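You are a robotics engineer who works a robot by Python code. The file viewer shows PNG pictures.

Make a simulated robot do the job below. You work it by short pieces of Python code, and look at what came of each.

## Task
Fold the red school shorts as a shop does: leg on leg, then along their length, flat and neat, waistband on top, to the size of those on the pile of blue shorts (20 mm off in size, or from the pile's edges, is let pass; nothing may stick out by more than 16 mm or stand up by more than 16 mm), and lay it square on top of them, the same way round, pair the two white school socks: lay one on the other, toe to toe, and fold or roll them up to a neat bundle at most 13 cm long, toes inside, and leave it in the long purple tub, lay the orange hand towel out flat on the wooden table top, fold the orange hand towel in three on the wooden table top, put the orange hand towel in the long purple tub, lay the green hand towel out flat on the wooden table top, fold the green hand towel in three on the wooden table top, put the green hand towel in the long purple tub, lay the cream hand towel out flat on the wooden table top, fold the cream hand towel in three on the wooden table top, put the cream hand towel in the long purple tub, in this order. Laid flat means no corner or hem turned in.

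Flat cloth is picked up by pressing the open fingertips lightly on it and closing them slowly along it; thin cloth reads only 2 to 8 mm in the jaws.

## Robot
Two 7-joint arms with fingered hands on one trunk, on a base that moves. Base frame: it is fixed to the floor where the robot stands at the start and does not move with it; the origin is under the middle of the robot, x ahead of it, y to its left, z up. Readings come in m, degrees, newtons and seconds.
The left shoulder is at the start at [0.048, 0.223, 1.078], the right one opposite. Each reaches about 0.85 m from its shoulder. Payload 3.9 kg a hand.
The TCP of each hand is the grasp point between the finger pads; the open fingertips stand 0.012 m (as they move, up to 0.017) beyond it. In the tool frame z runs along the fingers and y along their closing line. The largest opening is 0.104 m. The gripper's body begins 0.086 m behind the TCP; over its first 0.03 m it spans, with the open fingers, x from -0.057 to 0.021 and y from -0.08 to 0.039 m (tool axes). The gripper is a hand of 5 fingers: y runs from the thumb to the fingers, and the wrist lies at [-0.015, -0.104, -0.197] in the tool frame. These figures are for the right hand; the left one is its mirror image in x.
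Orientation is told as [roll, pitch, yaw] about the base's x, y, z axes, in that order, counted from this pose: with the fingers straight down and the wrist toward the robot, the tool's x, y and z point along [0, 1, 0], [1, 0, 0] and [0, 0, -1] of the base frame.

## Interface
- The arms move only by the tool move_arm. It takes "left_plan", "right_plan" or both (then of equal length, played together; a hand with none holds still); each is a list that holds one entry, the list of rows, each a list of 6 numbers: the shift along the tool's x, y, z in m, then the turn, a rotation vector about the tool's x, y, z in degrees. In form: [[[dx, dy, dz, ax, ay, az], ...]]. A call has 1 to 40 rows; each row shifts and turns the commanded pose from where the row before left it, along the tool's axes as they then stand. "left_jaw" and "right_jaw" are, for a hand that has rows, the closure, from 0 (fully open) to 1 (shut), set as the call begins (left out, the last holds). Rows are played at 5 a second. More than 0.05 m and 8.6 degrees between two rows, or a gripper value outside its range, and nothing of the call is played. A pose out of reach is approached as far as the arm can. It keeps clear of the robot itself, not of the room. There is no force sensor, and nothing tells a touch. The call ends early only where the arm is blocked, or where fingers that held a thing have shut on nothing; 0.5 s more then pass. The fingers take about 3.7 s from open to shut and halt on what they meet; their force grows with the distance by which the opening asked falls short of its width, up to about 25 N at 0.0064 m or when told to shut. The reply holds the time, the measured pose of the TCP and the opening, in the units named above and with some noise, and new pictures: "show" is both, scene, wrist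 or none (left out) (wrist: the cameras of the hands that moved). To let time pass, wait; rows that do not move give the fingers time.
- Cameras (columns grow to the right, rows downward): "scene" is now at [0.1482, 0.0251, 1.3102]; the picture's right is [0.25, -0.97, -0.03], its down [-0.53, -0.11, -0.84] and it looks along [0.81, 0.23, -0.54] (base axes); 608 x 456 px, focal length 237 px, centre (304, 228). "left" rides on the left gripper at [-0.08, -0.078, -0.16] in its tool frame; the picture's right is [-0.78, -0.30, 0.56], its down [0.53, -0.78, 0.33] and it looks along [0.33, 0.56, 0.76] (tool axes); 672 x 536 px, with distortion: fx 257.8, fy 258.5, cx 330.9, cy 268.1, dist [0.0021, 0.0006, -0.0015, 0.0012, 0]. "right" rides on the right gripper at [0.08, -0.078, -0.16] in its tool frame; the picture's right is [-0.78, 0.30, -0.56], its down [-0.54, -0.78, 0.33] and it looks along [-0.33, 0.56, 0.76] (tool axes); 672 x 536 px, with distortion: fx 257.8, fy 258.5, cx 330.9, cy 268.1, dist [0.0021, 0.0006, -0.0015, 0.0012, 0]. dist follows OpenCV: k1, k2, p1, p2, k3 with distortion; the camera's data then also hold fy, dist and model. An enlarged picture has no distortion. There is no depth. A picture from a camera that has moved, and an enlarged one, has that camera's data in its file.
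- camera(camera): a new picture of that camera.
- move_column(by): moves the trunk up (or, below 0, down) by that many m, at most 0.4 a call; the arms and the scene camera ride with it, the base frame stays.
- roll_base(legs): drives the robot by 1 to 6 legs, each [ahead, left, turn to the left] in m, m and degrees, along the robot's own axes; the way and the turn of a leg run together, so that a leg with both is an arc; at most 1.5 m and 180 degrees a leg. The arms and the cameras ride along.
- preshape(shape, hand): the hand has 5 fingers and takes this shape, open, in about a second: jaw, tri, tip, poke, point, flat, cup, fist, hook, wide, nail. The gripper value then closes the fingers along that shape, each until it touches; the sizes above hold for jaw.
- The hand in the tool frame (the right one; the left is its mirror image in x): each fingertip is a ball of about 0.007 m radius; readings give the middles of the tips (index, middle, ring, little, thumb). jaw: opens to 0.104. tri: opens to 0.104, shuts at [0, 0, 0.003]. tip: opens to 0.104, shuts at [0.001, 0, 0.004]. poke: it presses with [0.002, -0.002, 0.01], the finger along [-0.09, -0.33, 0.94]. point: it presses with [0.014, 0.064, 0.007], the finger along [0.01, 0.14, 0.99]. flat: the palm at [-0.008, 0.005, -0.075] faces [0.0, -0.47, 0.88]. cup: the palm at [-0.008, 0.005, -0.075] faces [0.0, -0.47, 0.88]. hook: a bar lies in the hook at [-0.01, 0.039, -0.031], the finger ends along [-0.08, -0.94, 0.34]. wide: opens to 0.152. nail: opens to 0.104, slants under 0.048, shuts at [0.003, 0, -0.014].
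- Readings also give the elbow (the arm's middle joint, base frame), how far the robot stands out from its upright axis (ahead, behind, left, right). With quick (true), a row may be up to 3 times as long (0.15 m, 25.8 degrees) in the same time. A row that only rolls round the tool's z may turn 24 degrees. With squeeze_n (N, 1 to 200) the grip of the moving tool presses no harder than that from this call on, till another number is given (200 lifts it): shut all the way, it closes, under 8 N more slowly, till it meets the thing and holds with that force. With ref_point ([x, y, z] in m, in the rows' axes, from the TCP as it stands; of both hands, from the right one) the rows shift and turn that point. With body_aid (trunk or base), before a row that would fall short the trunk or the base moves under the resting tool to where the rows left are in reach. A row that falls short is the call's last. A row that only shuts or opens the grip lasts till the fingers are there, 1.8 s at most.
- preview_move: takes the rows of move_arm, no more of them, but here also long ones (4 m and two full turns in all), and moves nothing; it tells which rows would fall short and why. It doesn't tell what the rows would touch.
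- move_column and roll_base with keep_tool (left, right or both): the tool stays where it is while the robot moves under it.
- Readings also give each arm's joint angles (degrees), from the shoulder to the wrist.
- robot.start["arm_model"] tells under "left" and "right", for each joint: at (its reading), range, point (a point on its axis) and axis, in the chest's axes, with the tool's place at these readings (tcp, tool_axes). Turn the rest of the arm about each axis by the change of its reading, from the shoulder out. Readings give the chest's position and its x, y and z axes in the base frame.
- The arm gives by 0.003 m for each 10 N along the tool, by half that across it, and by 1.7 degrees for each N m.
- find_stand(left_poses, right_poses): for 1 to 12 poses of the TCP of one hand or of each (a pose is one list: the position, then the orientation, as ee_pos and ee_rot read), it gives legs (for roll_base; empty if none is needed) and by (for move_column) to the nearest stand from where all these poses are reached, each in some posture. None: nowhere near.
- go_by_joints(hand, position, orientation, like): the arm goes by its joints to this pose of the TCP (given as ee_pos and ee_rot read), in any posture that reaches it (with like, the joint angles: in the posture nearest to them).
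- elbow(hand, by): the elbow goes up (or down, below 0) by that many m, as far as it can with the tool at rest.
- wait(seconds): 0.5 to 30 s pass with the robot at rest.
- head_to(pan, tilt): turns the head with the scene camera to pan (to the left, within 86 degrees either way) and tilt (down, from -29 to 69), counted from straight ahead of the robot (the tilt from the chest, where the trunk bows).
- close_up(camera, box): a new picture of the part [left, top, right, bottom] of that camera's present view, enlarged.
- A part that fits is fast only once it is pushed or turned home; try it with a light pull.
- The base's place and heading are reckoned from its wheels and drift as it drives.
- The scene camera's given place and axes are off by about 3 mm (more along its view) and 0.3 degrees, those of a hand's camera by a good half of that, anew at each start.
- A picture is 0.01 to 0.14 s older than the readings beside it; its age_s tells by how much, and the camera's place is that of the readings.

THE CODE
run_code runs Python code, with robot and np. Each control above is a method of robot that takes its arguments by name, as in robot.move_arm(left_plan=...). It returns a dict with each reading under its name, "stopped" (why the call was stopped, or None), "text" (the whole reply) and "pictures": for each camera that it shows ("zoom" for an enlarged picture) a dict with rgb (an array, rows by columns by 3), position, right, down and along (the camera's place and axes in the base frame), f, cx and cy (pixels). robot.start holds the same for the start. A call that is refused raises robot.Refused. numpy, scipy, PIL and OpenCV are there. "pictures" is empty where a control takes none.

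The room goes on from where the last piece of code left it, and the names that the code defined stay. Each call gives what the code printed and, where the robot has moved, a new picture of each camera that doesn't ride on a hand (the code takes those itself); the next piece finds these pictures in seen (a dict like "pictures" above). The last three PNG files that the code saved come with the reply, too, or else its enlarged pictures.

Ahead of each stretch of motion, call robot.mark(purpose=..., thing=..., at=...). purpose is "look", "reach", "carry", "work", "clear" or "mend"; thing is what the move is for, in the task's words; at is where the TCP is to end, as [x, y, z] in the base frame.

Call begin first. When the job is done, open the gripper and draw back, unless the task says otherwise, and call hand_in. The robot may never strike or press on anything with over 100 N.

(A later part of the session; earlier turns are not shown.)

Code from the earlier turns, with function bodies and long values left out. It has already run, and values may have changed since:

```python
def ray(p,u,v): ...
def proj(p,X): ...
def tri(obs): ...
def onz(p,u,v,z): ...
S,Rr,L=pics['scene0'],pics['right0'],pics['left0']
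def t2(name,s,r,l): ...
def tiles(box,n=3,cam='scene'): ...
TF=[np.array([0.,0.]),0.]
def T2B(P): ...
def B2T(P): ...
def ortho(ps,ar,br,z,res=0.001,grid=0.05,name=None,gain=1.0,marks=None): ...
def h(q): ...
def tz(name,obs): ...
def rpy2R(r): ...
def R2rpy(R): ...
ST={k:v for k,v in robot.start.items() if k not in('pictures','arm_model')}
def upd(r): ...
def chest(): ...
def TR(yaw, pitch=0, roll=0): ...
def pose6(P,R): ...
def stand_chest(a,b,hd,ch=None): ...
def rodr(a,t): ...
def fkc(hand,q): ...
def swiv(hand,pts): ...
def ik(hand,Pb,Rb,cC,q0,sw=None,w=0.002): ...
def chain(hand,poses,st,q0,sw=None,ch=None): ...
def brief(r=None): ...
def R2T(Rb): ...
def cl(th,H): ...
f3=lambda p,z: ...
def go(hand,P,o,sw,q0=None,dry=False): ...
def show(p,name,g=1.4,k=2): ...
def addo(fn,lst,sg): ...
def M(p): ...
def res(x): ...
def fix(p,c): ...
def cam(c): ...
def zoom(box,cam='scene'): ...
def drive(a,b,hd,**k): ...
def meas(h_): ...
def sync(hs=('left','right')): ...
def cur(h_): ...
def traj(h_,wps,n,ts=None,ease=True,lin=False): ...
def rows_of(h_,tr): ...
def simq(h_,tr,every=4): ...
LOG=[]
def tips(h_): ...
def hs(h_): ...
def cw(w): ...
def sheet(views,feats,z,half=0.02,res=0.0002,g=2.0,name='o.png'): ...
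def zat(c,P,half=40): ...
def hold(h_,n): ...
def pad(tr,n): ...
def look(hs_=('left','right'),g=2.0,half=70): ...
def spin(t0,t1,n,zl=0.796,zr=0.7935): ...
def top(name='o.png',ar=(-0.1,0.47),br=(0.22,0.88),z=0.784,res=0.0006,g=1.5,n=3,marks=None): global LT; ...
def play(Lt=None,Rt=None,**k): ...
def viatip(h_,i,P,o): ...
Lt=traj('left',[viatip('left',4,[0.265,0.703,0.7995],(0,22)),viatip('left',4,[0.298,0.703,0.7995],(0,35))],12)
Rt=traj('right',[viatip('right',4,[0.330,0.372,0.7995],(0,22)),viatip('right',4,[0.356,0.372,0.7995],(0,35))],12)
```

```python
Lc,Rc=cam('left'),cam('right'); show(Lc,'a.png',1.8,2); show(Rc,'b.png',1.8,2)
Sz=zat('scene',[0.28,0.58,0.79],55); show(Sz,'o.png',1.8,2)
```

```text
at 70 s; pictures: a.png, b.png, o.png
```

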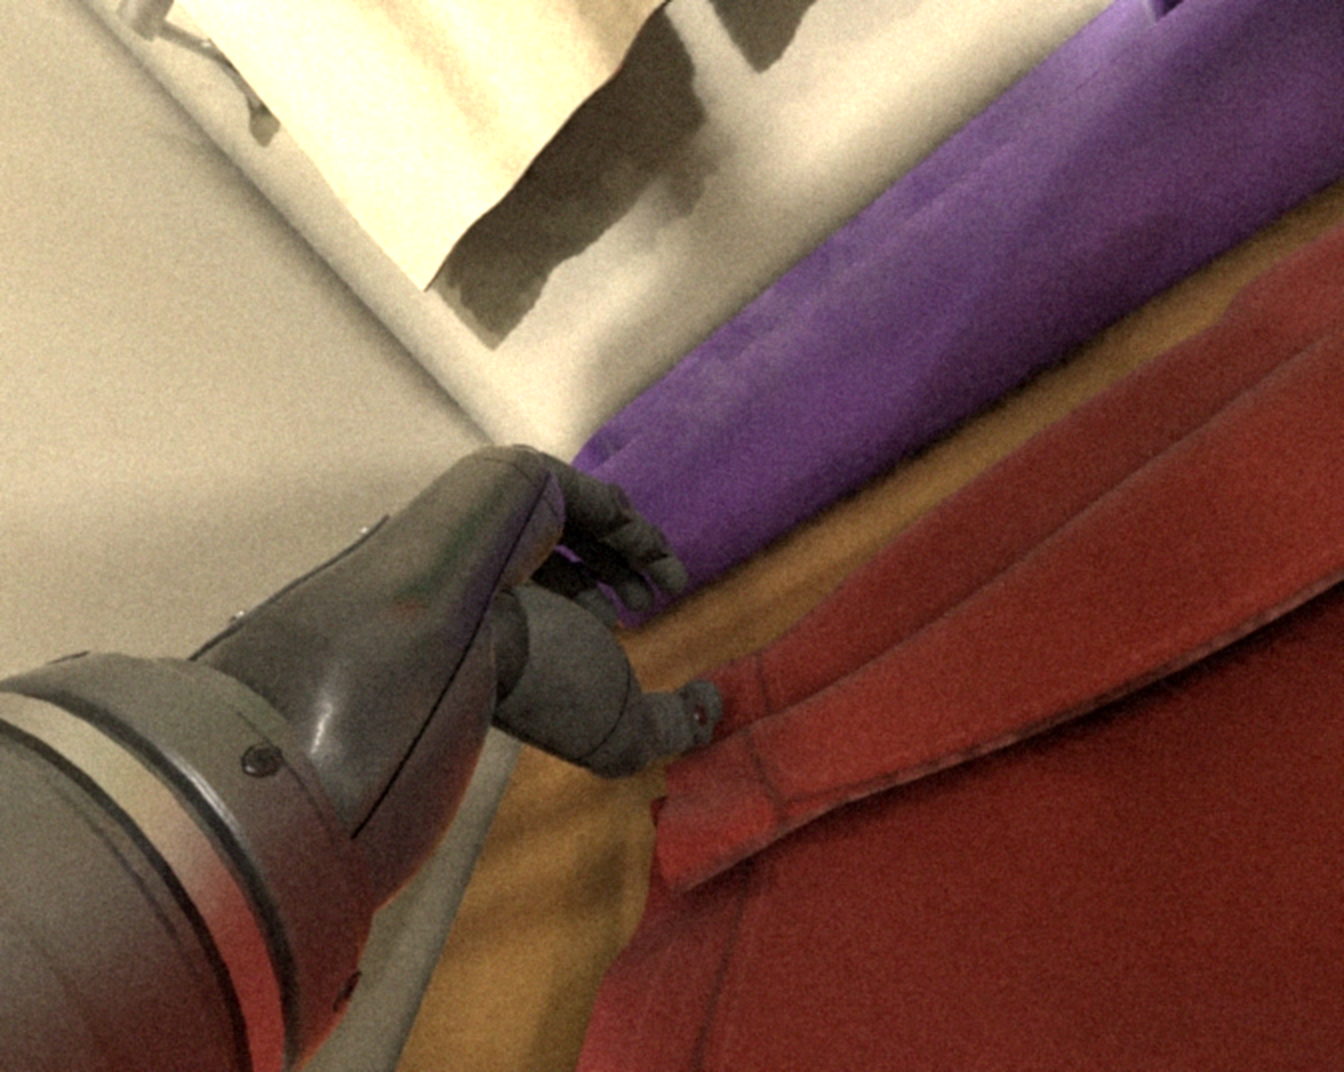

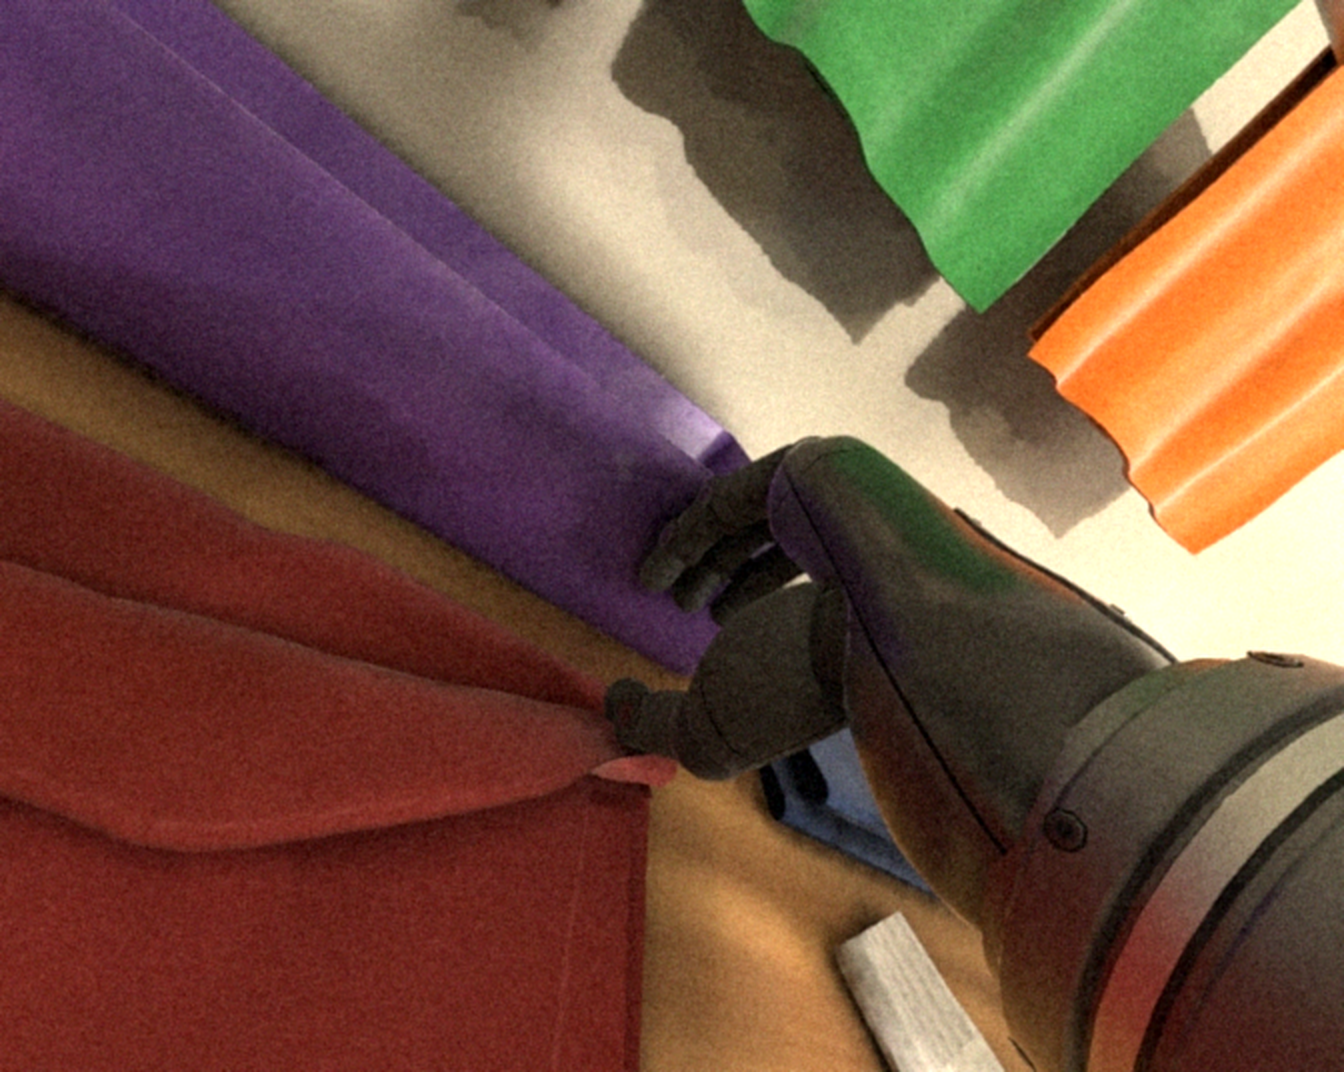

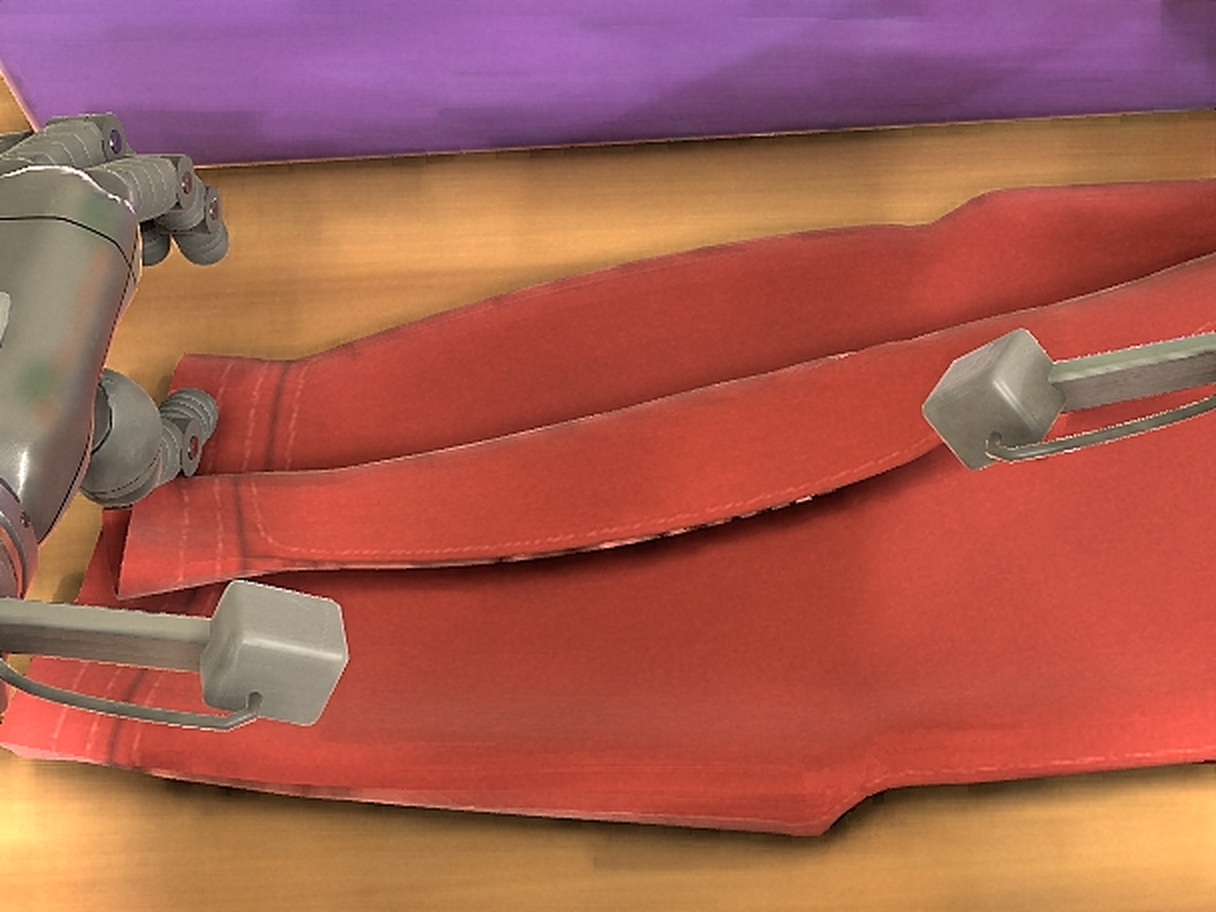

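```python
tz('corner',[(Lc,(680,891)),(Sz,(117,597))]);tz('seam end',[(Lc,(783,838)),(Sz,(246,575))]);tz('stitch',[(Lc,(793,801)),(Sz,(272,540))])
tz('far seam',[(Lc,(757,654)),(Sz,(290,361))]);tz('far notch',[(Lc,(1222,318)),(Sz,(930,224)),(Rc,(265,530))])
# edge profile: intersect left-camera edge rays with the scene-camera edge surface
ep=[(246,575),(350,569),(450,566),(550,558),(650,542),(750,516),(830,492),(900,462),(940,445)]
eP=np.array([ray(Sz,*h(q))[1] for q in ep]); oS=Sz['position']
def hit(p,q):
    o,d=ray(p,*h(q)); best=None
    for t in np.arange(0.05,0.5,0.0002):
        X=o+d*t; uv=proj(Sz,X)[0]*2+.5
        if ep[0][0]<=uv[0]<=ep[-1][0]:
            e=abs(uv[1]-np.interp(uv[0],[a for a,b in ep],[b for a,b in ep]))
            if best is None or e<best[0]: best=(e,B2T(X))
    return best
for q in [(850,805),(950,768),(1050,731),(1150,686),(1250,636),(1340,590)]: print(hit(Lc,q))
for q in [(10,800),(70,818)]: print(hit(Rc,q))
```

```text
corner [0.2329 0.706  0.8045] [0.0004, 0.0004]
seam end [0.2215 0.664  0.8262] [0.0022, 0.0022]
stitch [0.2613 0.6796 0.7841] [0.0036, 0.0036]
far seam [0.3261 0.6846 0.785 ] [0.0028, 0.0028]
far notch [0.3692 0.4925 0.7824] [0.0013, 0.0014, 0.0012]
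(np.float64(0.0200478201425085), array([0.2355, 0.659 , 0.8072]))
(np.float64(0.0032786707585046315), array([0.238 , 0.6383, 0.8032]))
(np.float64(0.0015564694788281486), array([0.2369, 0.6191, 0.8039]))
(np.float64(0.011642740174693245), array([0.2331, 0.6028, 0.81  ]))
(np.float64(0.011636436945195783), array([0.3098, 0.5501, 0.7138]))
(np.float64(0.005538103661592686), array([0.2709, 0.5516, 0.7664]))
(np.float64(17.14092075665144), array([0.3023, 0.4906, 0.7465]))
(np.float64(93.0459223829053), array([0.4021, 0.5169, 0.5505]))
at 70 s; pictures: none, as the robot has not moved
```

```python
robot.mark(purpose='mend',thing='red school shorts',at=list(T2B([0.34,0.67,0.815])))
def tipoff(h_,i,w):
    sx=1 if h_=='right' else -1; y=w/2+0.007
    return np.array([[0.006*sx,y,0.004],[-0.011*sx,y,0.004],[-0.027*sx,y,0],[-0.042*sx,y,-0.013],[0,-y,0.0035]][i])
def vt(h_,i,w,P,o):
    o=list(o)+[0]*(3-len(o)); return B2T(T2B(P)-TR(*o)@tipoff(h_,i,w)),tuple(o)
Lt=traj('left',[vt('left',4,.045,[0.29,0.70,0.83],(0,30)),vt('left',4,.06,[0.225,0.692,0.833],(0,22)),vt('left',4,.06,[0.212,0.69,0.80],(0,20))],14)
Rt=traj('right',[vt('right',4,.035,[0.35,0.376,0.83],(0,33)),vt('right',4,.035,[0.285,0.405,0.83],(0,26)),vt('right',4,.035,[0.272,0.41,0.797],(0,24))],14)
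play(Lt,Rt,lj=cw(0.06)); top(); look(half=130)
```

```text
t 73.5
l P [0.2459 0.6906 0.8163] dev mm [0.3 0.6 0.4] ypr [-0.1 20.  -0.1] w 0.0598 tipz [817.7 818.5 822.2 834.2 793.2] q [-10  12  15 114  15 -50   0] elb [-0.22  0.7   0.9 ]
r P [0.293  0.4101 0.8105] dev mm [0.  0.1 0.3] ypr [ 0.  23.9  0. ] w 0.0352 tipz [809.4 809.8 813.3 824.9 790.1] q [ 46   6 -81  80 -14 -65  81] elb [-0.03  0.13  0.99]
at 74 s; pictures: scene, o.png, a.png
```

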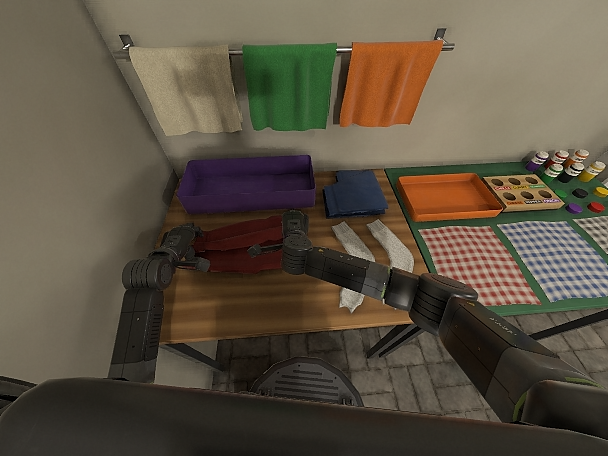

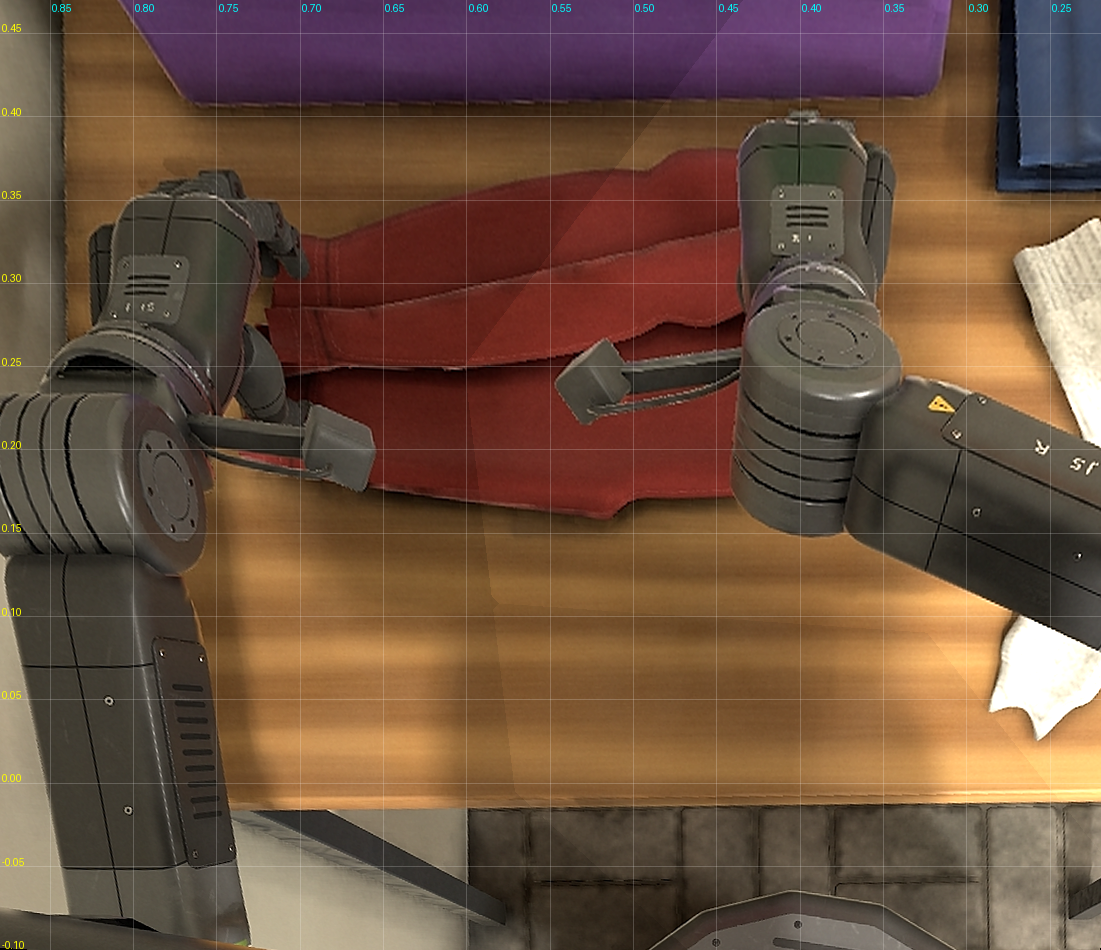

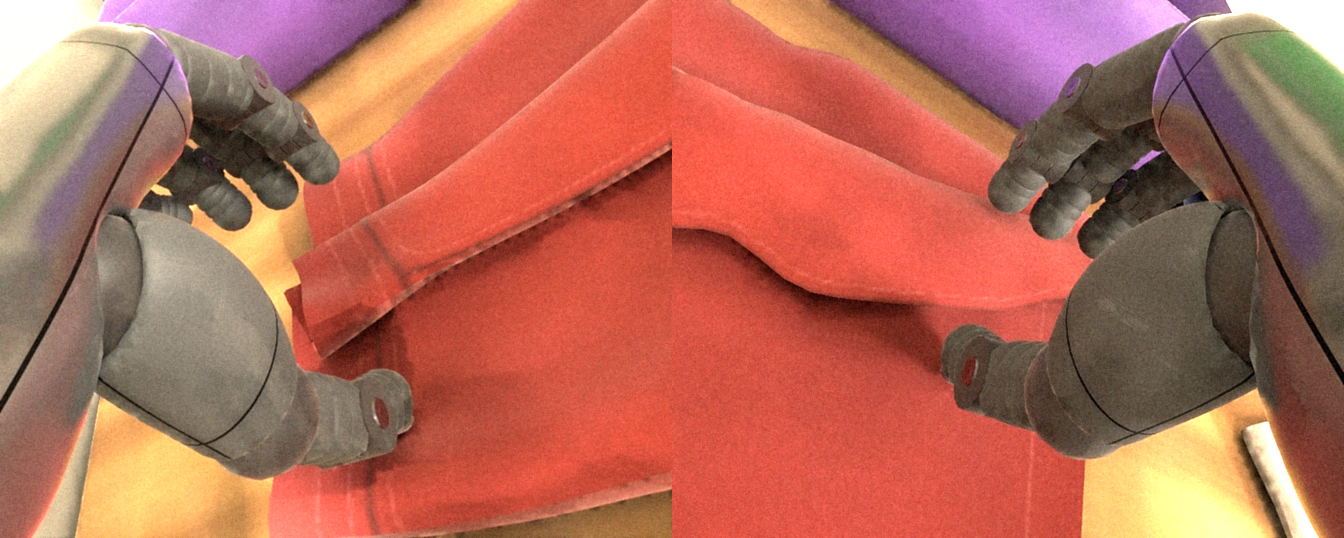

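```python
Lt=traj('left',[vt('left',4,.06,[0.228,0.69,0.7945],(0,20)),vt('left',4,.06,[0.255,0.688,0.7945],(0,22)),vt('left',4,.06,[0.29,0.68,0.799],(0,25)),vt('left',4,.06,[0.322,0.668,0.803],(0,28))],16,ease=False)
Rt=traj('right',[vt('right',4,.035,[0.279,0.41,0.7935],(0,24)),vt('right',4,.035,[0.302,0.41,0.7935],(0,27)),vt('right',4,.035,[0.33,0.412,0.797],(0,32)),vt('right',4,.035,[0.357,0.414,0.802],(0,36))],16,ease=False)
play(Lt,Rt); top(); look(half=130)
```

```text
t 77.4
l P [0.3541 0.6683 0.824 ] dev mm [1.1 0.3 0.5] ypr [-0.1 27.7 -0.1] w 0.061 tipz [830.1 830.9 834.4 846.1 796.4] q [  6  13   9  97  10 -39   2] elb [-0.13  0.69  0.9 ]
r P [0.3747 0.4135 0.8191] dev mm [-0.1 -0.5 -0.1] ypr [ 0.1 36.  -0.2] w 0.0352 tipz [822.7 823.3 826.5 837.3 794.3] q [ 50  -2 -84  59 -28 -53  95] elb [-0.01  0.17  1.  ]
at 77 s; pictures: scene, o.png, a.png
```

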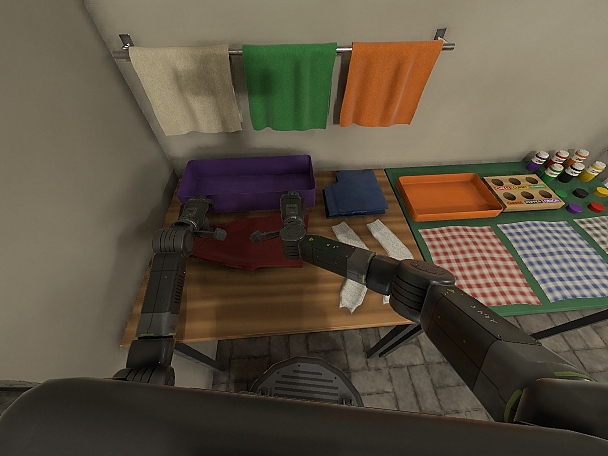

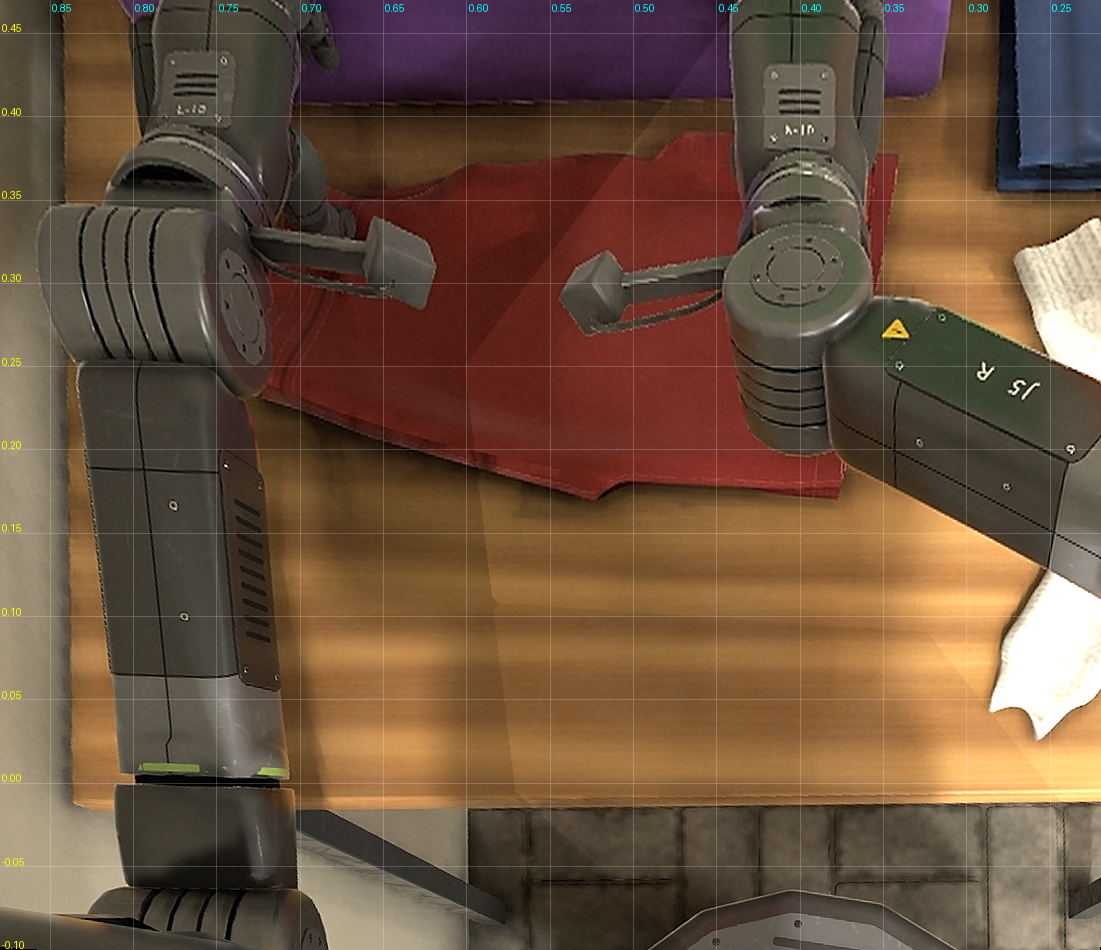

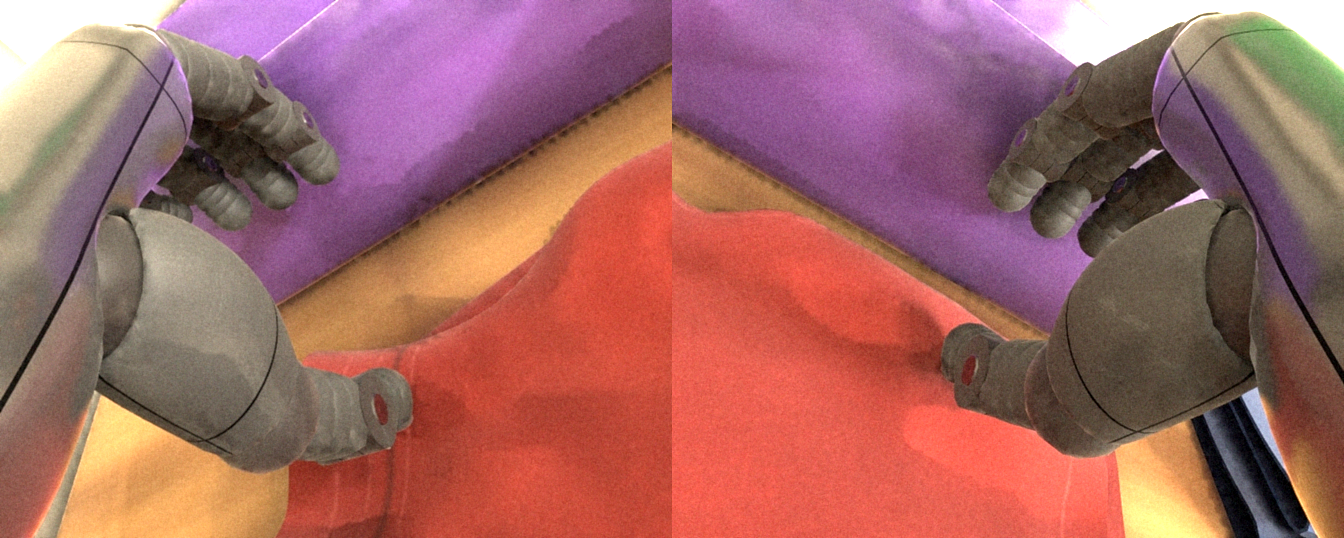

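```python
Sf=fix(S,'scene')
print('leg feet',B2T(onz(Sf,*h((690,887)),0)),B2T(onz(Sf,*h((719,890)),0)),B2T(onz(Sf,*h((340,850)),0)))
def stand_of(r):
    if r['legs'] is None: return None
    x,y,hd=ST['robot x, y, heading']
    for l in r['legs']:
        c_,s_=np.cos(np.radians(hd)),np.sin(np.radians(hd)); x+=c_*l[0]-s_*l[1]; y+=s_*l[0]+c_*l[1]; hd+=l[2]
    return np.round(B2T([x,y]),3),round(hd-TF[1],1),r['by']
for (ly,lp,ry,rp) in [(-65,0,65,35),(-75,-20,75,35),(-60,-20,60,40),(-90,0,90,0)]:
    r=robot.find_stand(left_poses=[pose6([0.40,0.29,1.03],TR(ly)),pose6([0.40,0.07,0.82],TR(ly,lp))],right_poses=[pose6([0.545,0.29,1.03],TR(ry,rp)),pose6([0.545,0.07,0.82],TR(ry,rp))]); print((ly,lp,ry,rp),r['legs'],stand_of(r))
for P in ([0.6,0.0,0.8],[0.7,0.0,0.9],[0.7,0.3,0.9],[0.75,0.3,0.9],[0.8,0.3,0.9],[0.6,-0.2,0.9]):
    r=robot.find_stand(right_poses=[pose6(P,TR(0))],left_poses=[pose6([P[0]-.15,P[1]+.3,0.9],TR(0))]); print(P,stand_of(r))
```

```text
leg feet [0.0244 0.0211 0.    ] [ 0.0245 -0.0392  0.    ] [0.0238 0.8052 0.    ]
(-65, 0, 65, 35) [[0.15, -0.075, 0.0], [0.0, 0.0, 15.0]] (array([-0.101,  0.304]), 5.8, -0.2)
(-75, -20, 75, 35) None None
(-60, -20, 60, 40) [[0.15, -0.075, 0.0]] (array([-0.101,  0.304]), -9.2, -0.2)
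(-90, 0, 90, 0) None None
[0.6, 0.0, 0.8] (array([-0.101,  0.304]), 5.8, -0.2)
[0.7, 0.0, 0.9] None
[0.7, 0.3, 0.9] (array([0.009, 0.515]), 20.8, 0.0)
[0.75, 0.3, 0.9] (array([0.009, 0.515]), 20.8, 0.0)
[0.8, 0.3, 0.9] None
[0.6, -0.2, 0.9] (array([-0.123, -0.3  ]), 20.8, -0.2)
at 77 s; pictures: scene
```

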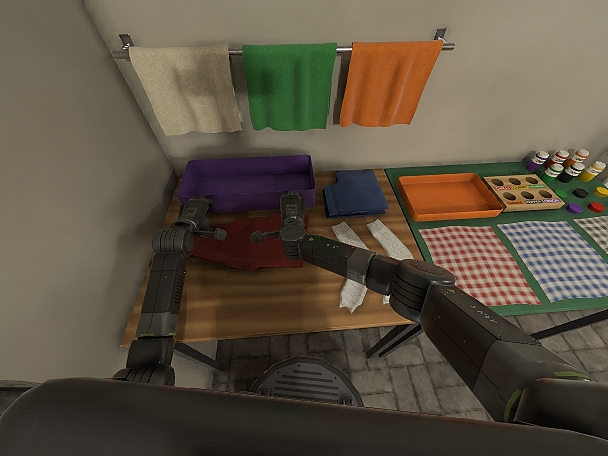

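```python
robot.mark(purpose='reach',thing='red school shorts',at=list(T2B([0.22,0.51,0.80])))
Lt=traj('left',[([0.335,0.668,0.87],(-3,22)),([0.14,0.66,0.93],(-50,5))],12,ts=[0.3,1])
Rt=traj('right',[([0.358,0.41,0.865],(3,28)),([0.27,0.33,0.93],(45,5))],12,ts=[0.3,1])
play(Lt,Rt,dry=True)
play(Lt,Rt,lj=cw(0.06),rj=cw(0.06)); top(z=0.788,ar=(0.05,0.47),br=(0.28,0.82),res=0.0005,n=4)
ortho(cam('left'),(0.05,0.47),(0.28,0.82),0.788,res=0.0005,name='a.png',gain=2.0);ortho(cam('right'),(0.05,0.47),(0.28,0.82),0.788,res=0.0005,name='b.png',gain=2.0);
```

```text
left max step 0.029 m 7.4 deg
right max step 0.019 m 6.9 deg
every row is in reach
  l 3 [  7  16   9 105  14 -53   2] e 0.000 elb [-0.12  0.71  0.91] wr [0.17 0.69 1.01]
  l 7 [  3  29  12 117  38 -70  -5] e 0.000 elb [-0.13  0.78  0.93] wr [0.13 0.73 1.07]
  l 11 [ -8  39  21 127  66 -82 -22] e 0.000 elb [-0.17  0.83  0.97] wr [0.08 0.76 1.11]
  l 12 [-10  40  23 128  70 -84 -25] e 0.000 elb [-0.18  0.84  0.97] wr [0.07 0.76 1.12]
  r 3 [ 55   3 -82  72 -11 -57  82] e 0.000 elb [0.01 0.14 1.02] wr [0.17 0.39 0.98]
  r 7 [ 64  16 -82  88  20 -54  60] e 0.000 elb [0.02 0.07 1.08] wr [0.18 0.32 1.06]
  r 11 [ 75  27 -87  92  61 -45  22] e 0.000 elb [0.01 0.   1.14] wr [0.19 0.24 1.11]
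  r 12 [ 76  28 -87  92  68 -45  14] e 0.000 elb [ 0.01 -0.    1.14] wr [0.19 0.23 1.12]
STOPPED stopped in row 10 (left hand): the arm was blocked; the commanded pose is now the measured one t: 79.8
left_ee_pos: [0.6487, 0.6571, 0.9089]
left_ee_rot: [-0.1, -13.7, -10.8]
left_width: 0.061
left_shape: jaw
left_fingertips: [[-0.0052, 0.0359, 0.0041], [0.0108, 0.0367, 0.0036], [0.028, 0.037, -0.0003], [0.0421, 0.0394, -0.0122], [0.0, -0.038, 0.0033]]
left_joint angles: [1.9, 30.4, 12.1, 117.8, 40.1, -70.3, -5.7]
left_elbow: [0.237, 0.709, 0.936]
right_ee_pos: [0.7552, 0.3866, 0.9063]
righ
t 79.8
l P [0.2601 0.664  0.9089] dev mm [120.1   4.  -21.1] ypr [-20.4  13.7  -0.1] w 0.061 tipz [906.4 907.1 910.9 923.  889.7] q [  2  30  12 118  40 -70  -6] elb [-0.14  0.78  0.94]
r P [0.32   0.3796 0.9063] dev mm [ 50.   49.6 -23.7] ypr [18.9 16.6 -0.1] w 0.0598 tipz [906.  905.9 909.8 922.3 885.3] q [ 64  17 -81  89  22 -53  56] elb [0.01 0.06 1.07]
at 80 s; pictures: scene, o.png, a.png, b.png
```

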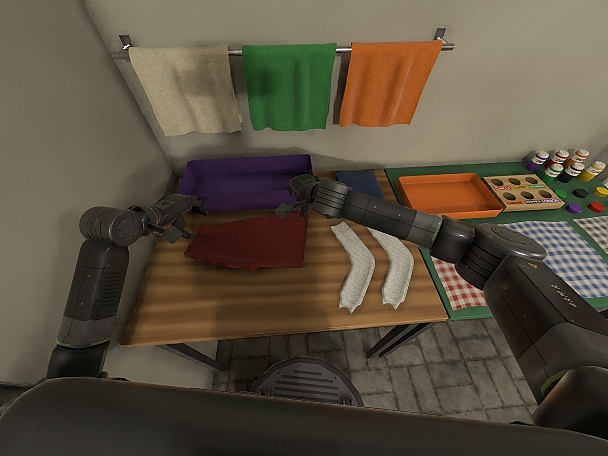

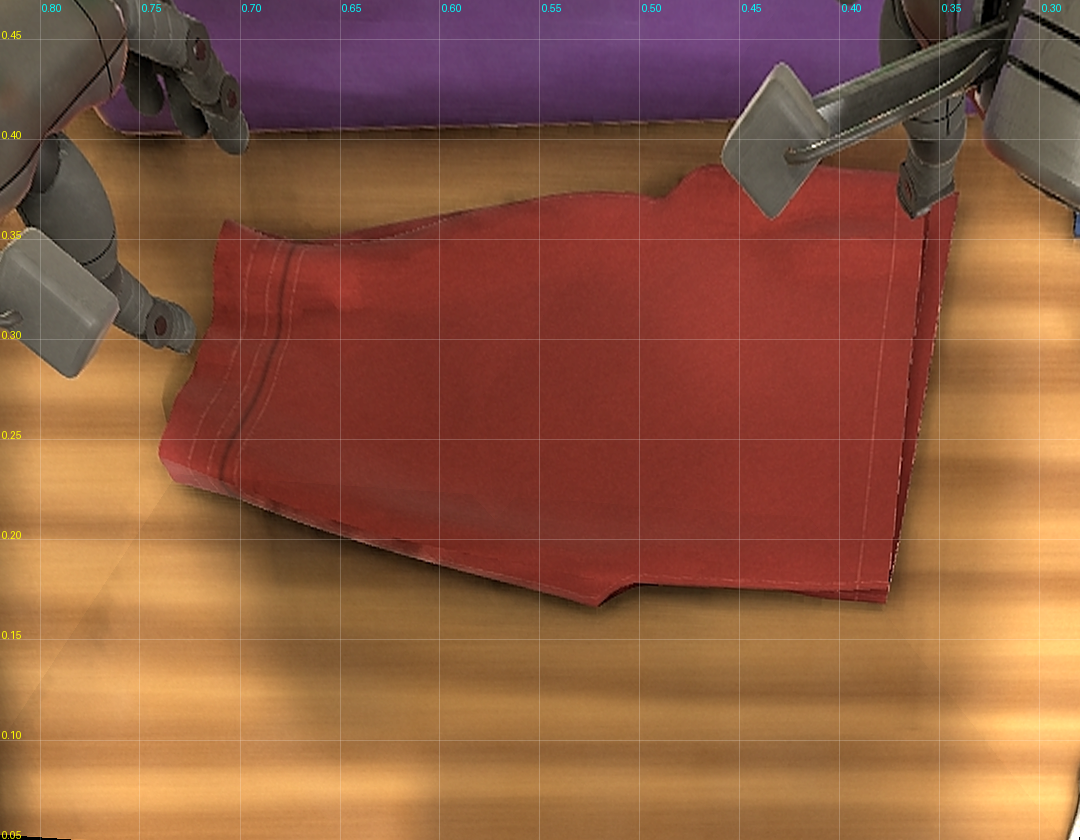

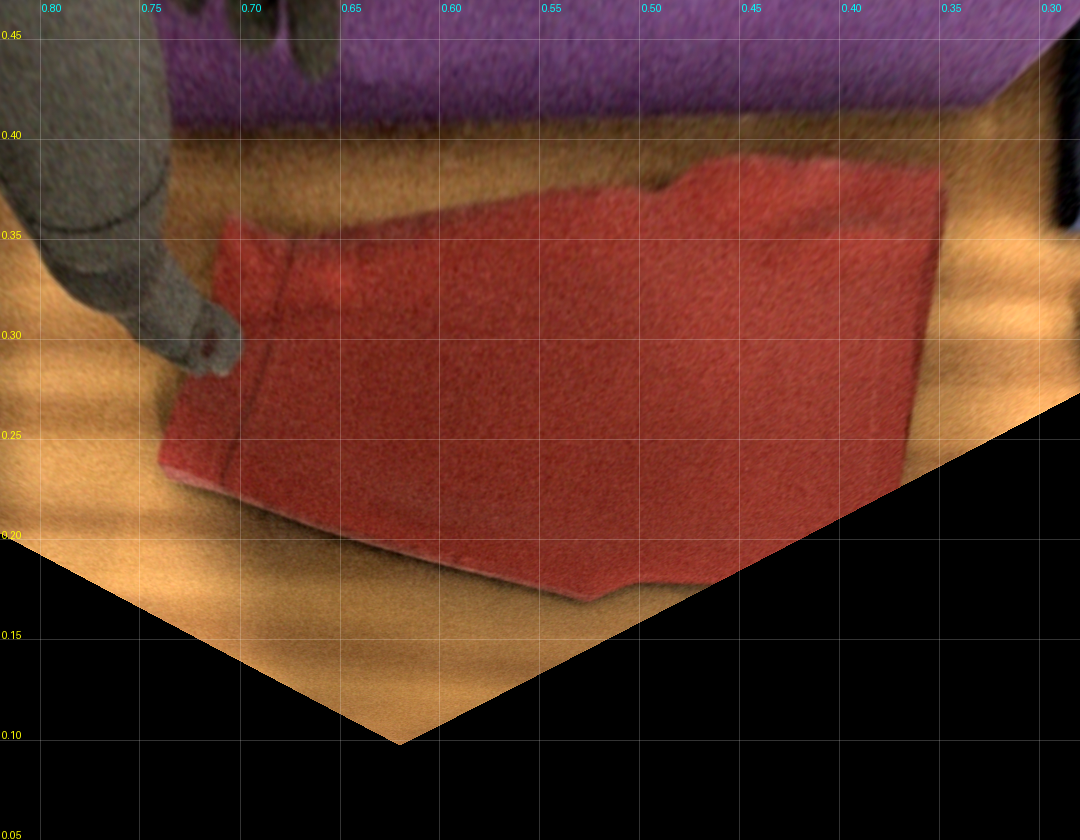

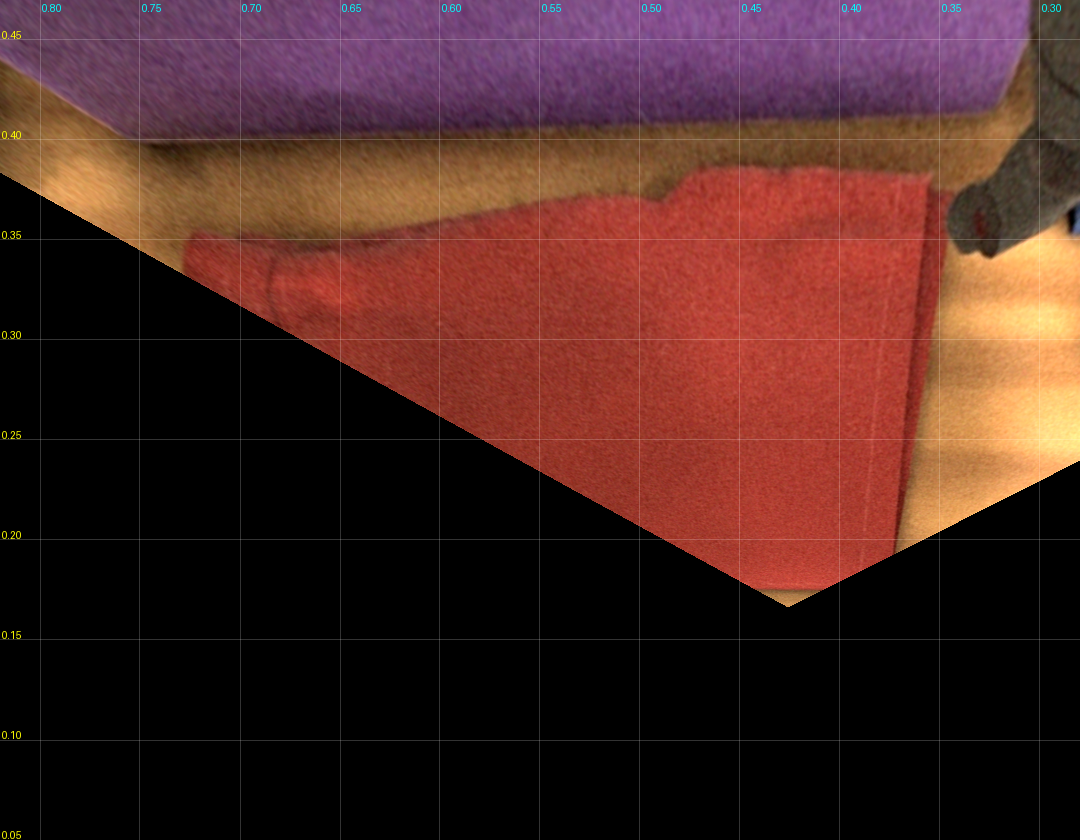

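```python
sync(); brief()
print(LOG[-1]['stopped'])
def predict(h_,tr):
    q=np.array(ST[h_+'_joint angles'],float); cC=chest(); out=[]
    for p,R in tr:
        q,e,er,pts,s_=ik(h_,p,R,cC,q,None); out.append((q,e,pts))
    return out
_play2=play
def play(Lt=None,Rt=None,guard=True,**k):
    if guard and not k.get('dry'):
        for h_,tr in(('left',Lt),('right',Rt)):
            if tr is None: continue
            pr=predict(h_,tr); E=np.array([x[2][3] for x in pr]); Wr=np.array([x[2][5] for x in pr]); e0=B2T(ST[h_+'_elbow'])
            if E[:,1].max()>max(0.765,e0[1]+0.004) or Wr[:,1].max()>0.785: raise RuntimeError('guard wall %s elbow %.3f wrist %.3f'%(h_,E[:,1].max(),Wr[:,1].max()))
            if ((E[:,0]>-0.08)&(E[:,2]<0.86)).any(): raise RuntimeError('guard table elbow '+h_)
    r=_play2(Lt,Rt,**k)
    if r is not None and r['stopped']: sync(); raise RuntimeError('stopped')
    return r
Lc=cam('left'); Lz=zat('left',[0.24,0.66,0.79],150); Sz=zat('scene',[0.27,0.63,0.79],51); show(Lz,'a.png',2.2,2); show(Sz,'b.png',1.6,2)
print(B2T(Lc['position']))
```

```text
l P [0.2601 0.664  0.9089] ypr [-20.4  13.7  -0.1] w 0.061 q [  2  30  12 118  40 -70  -6] elb [-0.137  0.784  0.936]
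r P [0.32   0.3796 0.9063] ypr [18.9 16.6 -0.1] w 0.0598 q [ 64  17 -81  89  22 -53  56] elb [0.012 0.06  1.074]
base [-0.2374  0.4023] -9.2 chest [-0.262   0.4069  1.2157] pitch 0.9 out [0.62, 0.35, 0.46, 0.36] [-0.33, 0.061]
stopped in row 10 (left hand): the arm was blocked; the commanded pose is now the measured one
[0.1257 0.6299 1.048 ]
at 80 s; pictures: a.png, b.png
```

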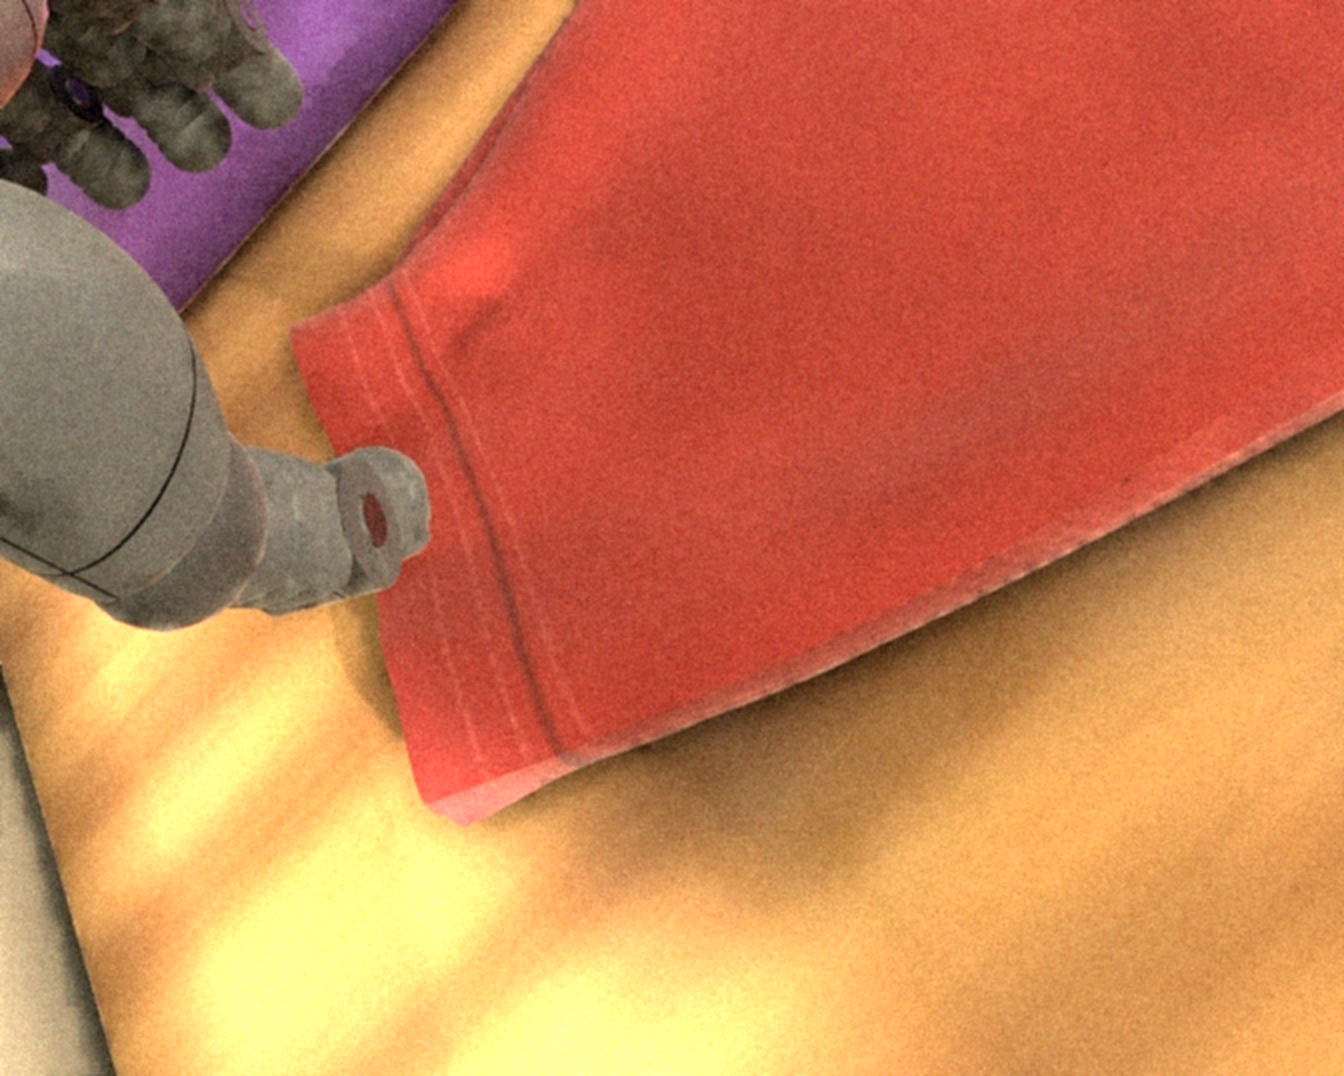

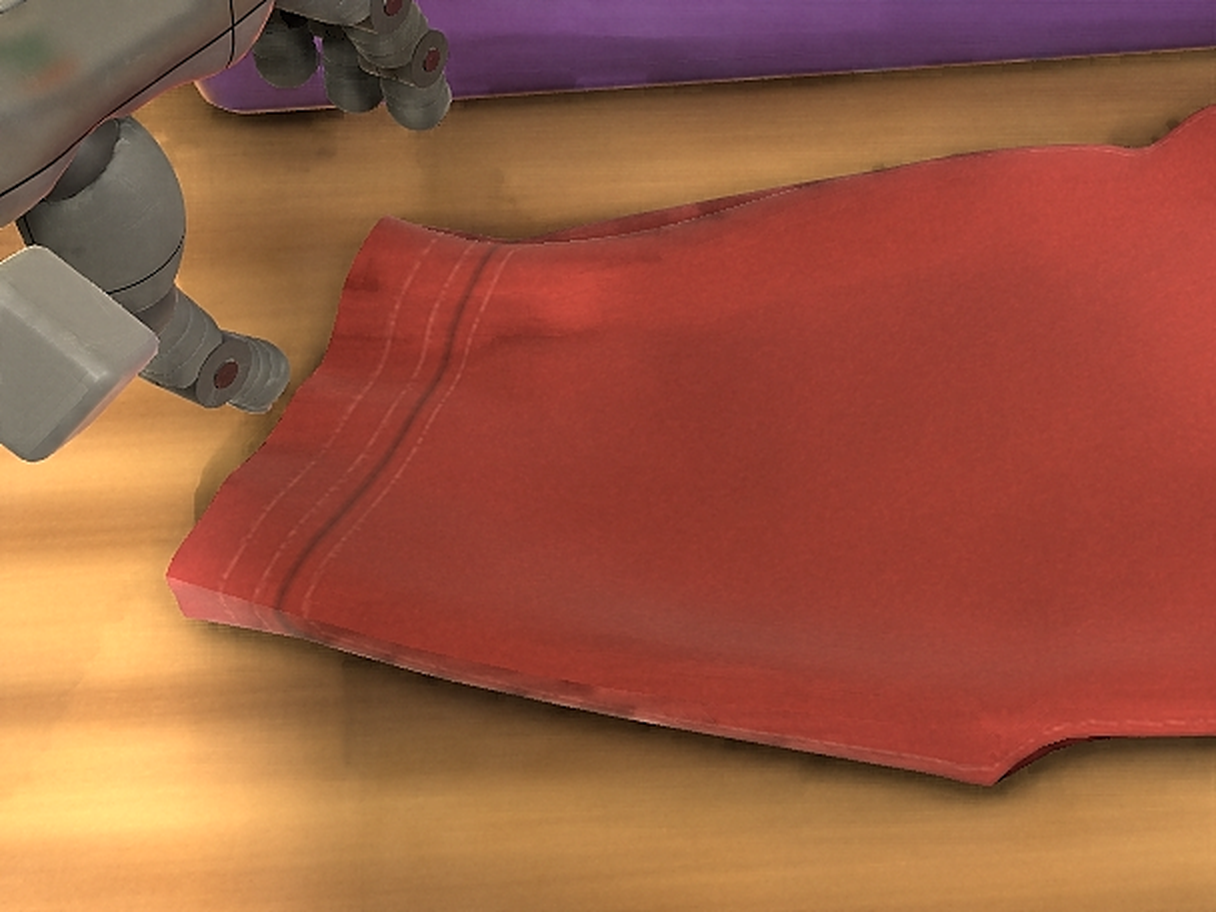

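```python
tz('wb near top',[(Lz,(425,803)),(Sz,(166,577))]);tz('wb near low',[(Lz,(467,826)),(Sz,(184,617))]);tz('wb far',[(Lz,(291,328)),(Sz,(384,217))]);tz('seam far',[(Lz,(392,280)),(Sz,(494,243))]);tz('seam near',[(Lz,(562,753)),(Sz,(277,607))])
Rc=cam('right')
for sw in (0,20,35):
    chain('left',[([0.215,0.515,0.797],(-85,)),([0.215,0.515,1.0],(-85,15)),([0.215,0.34,1.05],(-75,15))],None,ST['left_joint angles'],sw)
chain('right',[([0.345,0.48,0.797],(60,)),([0.345,0.48,1.0],(60,30)),([0.345,0.34,1.05],(60,35))],None,ST['right_joint angles'],None)
for st,ch in [((-0.04,0.345,0),None),((-0.10,0.32,0),(np.array([0.004,0.0016,1.0827]),7.57))]:
    print(st)
    chain('left',[([0.39,0.28,1.01],(-70,15)),([0.39,0.088,0.816],(-70,0))],st,[40,20,-30,90,60,-90,-40],45,ch)
    chain('right',[([0.535,0.28,1.01],(70,35)),([0.535,0.088,0.816],(70,25))],st,[60,17,-60,80,80,-53,-40],70,ch)
```

```text
wb near top [0.2365 0.7372 0.7956] [0.0008, 0.0008]
wb near low [0.2333 0.7375 0.7808] [0.0008, 0.0008]
wb far [0.3505 0.701  0.8008] [0.0009, 0.0009]
seam far [0.3438 0.6712 0.793 ] [0.0003, 0.0003]
seam near [0.2233 0.705  0.7987] [0.0009, 0.0009]
l [0.215, 0.515, 0.797] (-85,) q [  18    3    9   93   38 -103  -74] err 0.000 0.0 elb [-0.07  0.62  0.91] wr [0.22 0.62 0.99] sw 0
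l [0.215, 0.515, 1.0] (-85, 15) q [  31   12   11  106   67 -115  -47] err 0.000 0.0 elb [0.   0.66 0.95] wr [0.22 0.67 1.16] sw 5
l [0.215, 0.34, 1.05] (-75, 15) q [  39   -6   -8  109   43 -106  -28] err 0.000 0.0 elb [0.02 0.55 0.97] wr [0.19 0.49 1.21] sw 0
l [0.215, 0.515, 0.797] (-85,) q [ 18  17  -6  93  53 -92 -63] err 0.000 0.0 elb [-0.06  0.69  0.92] wr [0.22 0.62 0.99] sw 20
l [0.215, 0.515, 1.0] (-85, 15) q [  30   24    1  106   77 -103  -43] err 0.000 0.0 elb [-0.    0.72  0.96] wr [0.22 0.67 1.16] sw 20
l [0.215, 0.34, 1.05] (-75, 15) q [ 42   9 -20 109  56 -94 -17] err 0.000 0.0 elb [0.05 0.63 0.98] wr [0.19 0.49 1.21] sw 20
l [0.215, 0.515, 0.797] (-85,) q [ 20  27 -17  93  63 -83 -57] err 0.000 0.0 elb [-0.05  0.74  0.94] wr [0.22 0.62 0.99] sw 35
l [0.215, 0.515, 1.0] (-85, 15) q [ 31  35  -9 106  86 -91 -41] err 0.000 0.0 elb [-0.01  0.78  0.99] wr [0.22 0.67 1.16] sw 35
l [0.215, 0.34, 1.05] (-75, 15) q [ 48  20 -31 109  63 -83 -11] err 0.000 0.0 elb [0.06 0.68 1.01] wr [0.19 0.49 1.21] sw 35
r [0.345, 0.48, 0.797] (60,) q [ 68 -23 -88   8 106 -42 -53] err 0.004 1.0 elb [0.03 0.28 1.1 ] wr [0.3  0.38 0.99] sw 78
r [0.345, 0.48, 1.0] (60, 30) q [ 80 -20 -19   2  81 -61 -77] err 0.043 12.6 elb [0.06 0.25 1.18] wr [0.35 0.31 1.12] sw -164
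r [0.345, 0.34, 1.05] (60, 35) q [ 84  -6  24   2  47 -79 -84] err 0.050 15.9 elb [0.07 0.15 1.19] wr [0.37 0.14 1.15] sw 155
(-0.04, 0.345, 0)
l [0.39, 0.28, 1.01] (-70, 15) q [ 51  18 -47 107  61 -70  -6] err 0.000 0.0 elb [0.22 0.66 1.02] wr [0.35 0.43 1.17] sw 45
l [0.39, 0.088, 0.816] (-70, 0) q [ 52 -18 -68  52  47 -53 -10] err 0.000 0.0 elb [0.21 0.45 1.03] wr [0.37 0.19 1.01] sw 45
r [0.535, 0.28, 1.01] (70, 35) q [ 64  37 -64  76 126 -42 -63] err 0.000 0.0 elb [ 0.22 -0.06  1.1 ] wr [0.48 0.09 1.11] sw 70
r [0.535, 0.088, 0.816] (70, 25) q [  55   32  -57   31  131  -69 -101] err 0.000 0.0 elb [ 0.21 -0.04  1.06] wr [ 0.49 -0.08  0.95] sw 70
(-0.1, 0.32, 0)
l [0.39, 0.28, 1.01] (-70, 15) q [ 74  16 -39 100  72 -83  -3] err 0.000 0.0 elb [0.24 0.62 0.97] wr [0.35 0.43 1.17] sw 45
l [0.39, 0.088, 0.816] (-70, 0) q [ 67 -15 -56  64  48 -72  -8] err 0.000 0.0 elb [0.22 0.44 0.93] wr [0.37 0.19 1.01] sw 45
r [0.535, 0.28, 1.01] (70, 35) q [ 88  32 -66  70 124 -48 -49] err 0.000 0.0 elb [ 0.23 -0.06  1.04] wr [0.48 0.09 1.11] sw 70
r [0.535, 0.088, 0.816] (70, 25) q [ 73  40 -63  50 130 -65 -80] err 0.000 0.0 elb [ 0.19 -0.1   0.98] wr [ 0.49 -0.08  0.95] sw 70
at 80 s; pictures: none, as the robot has not moved
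```

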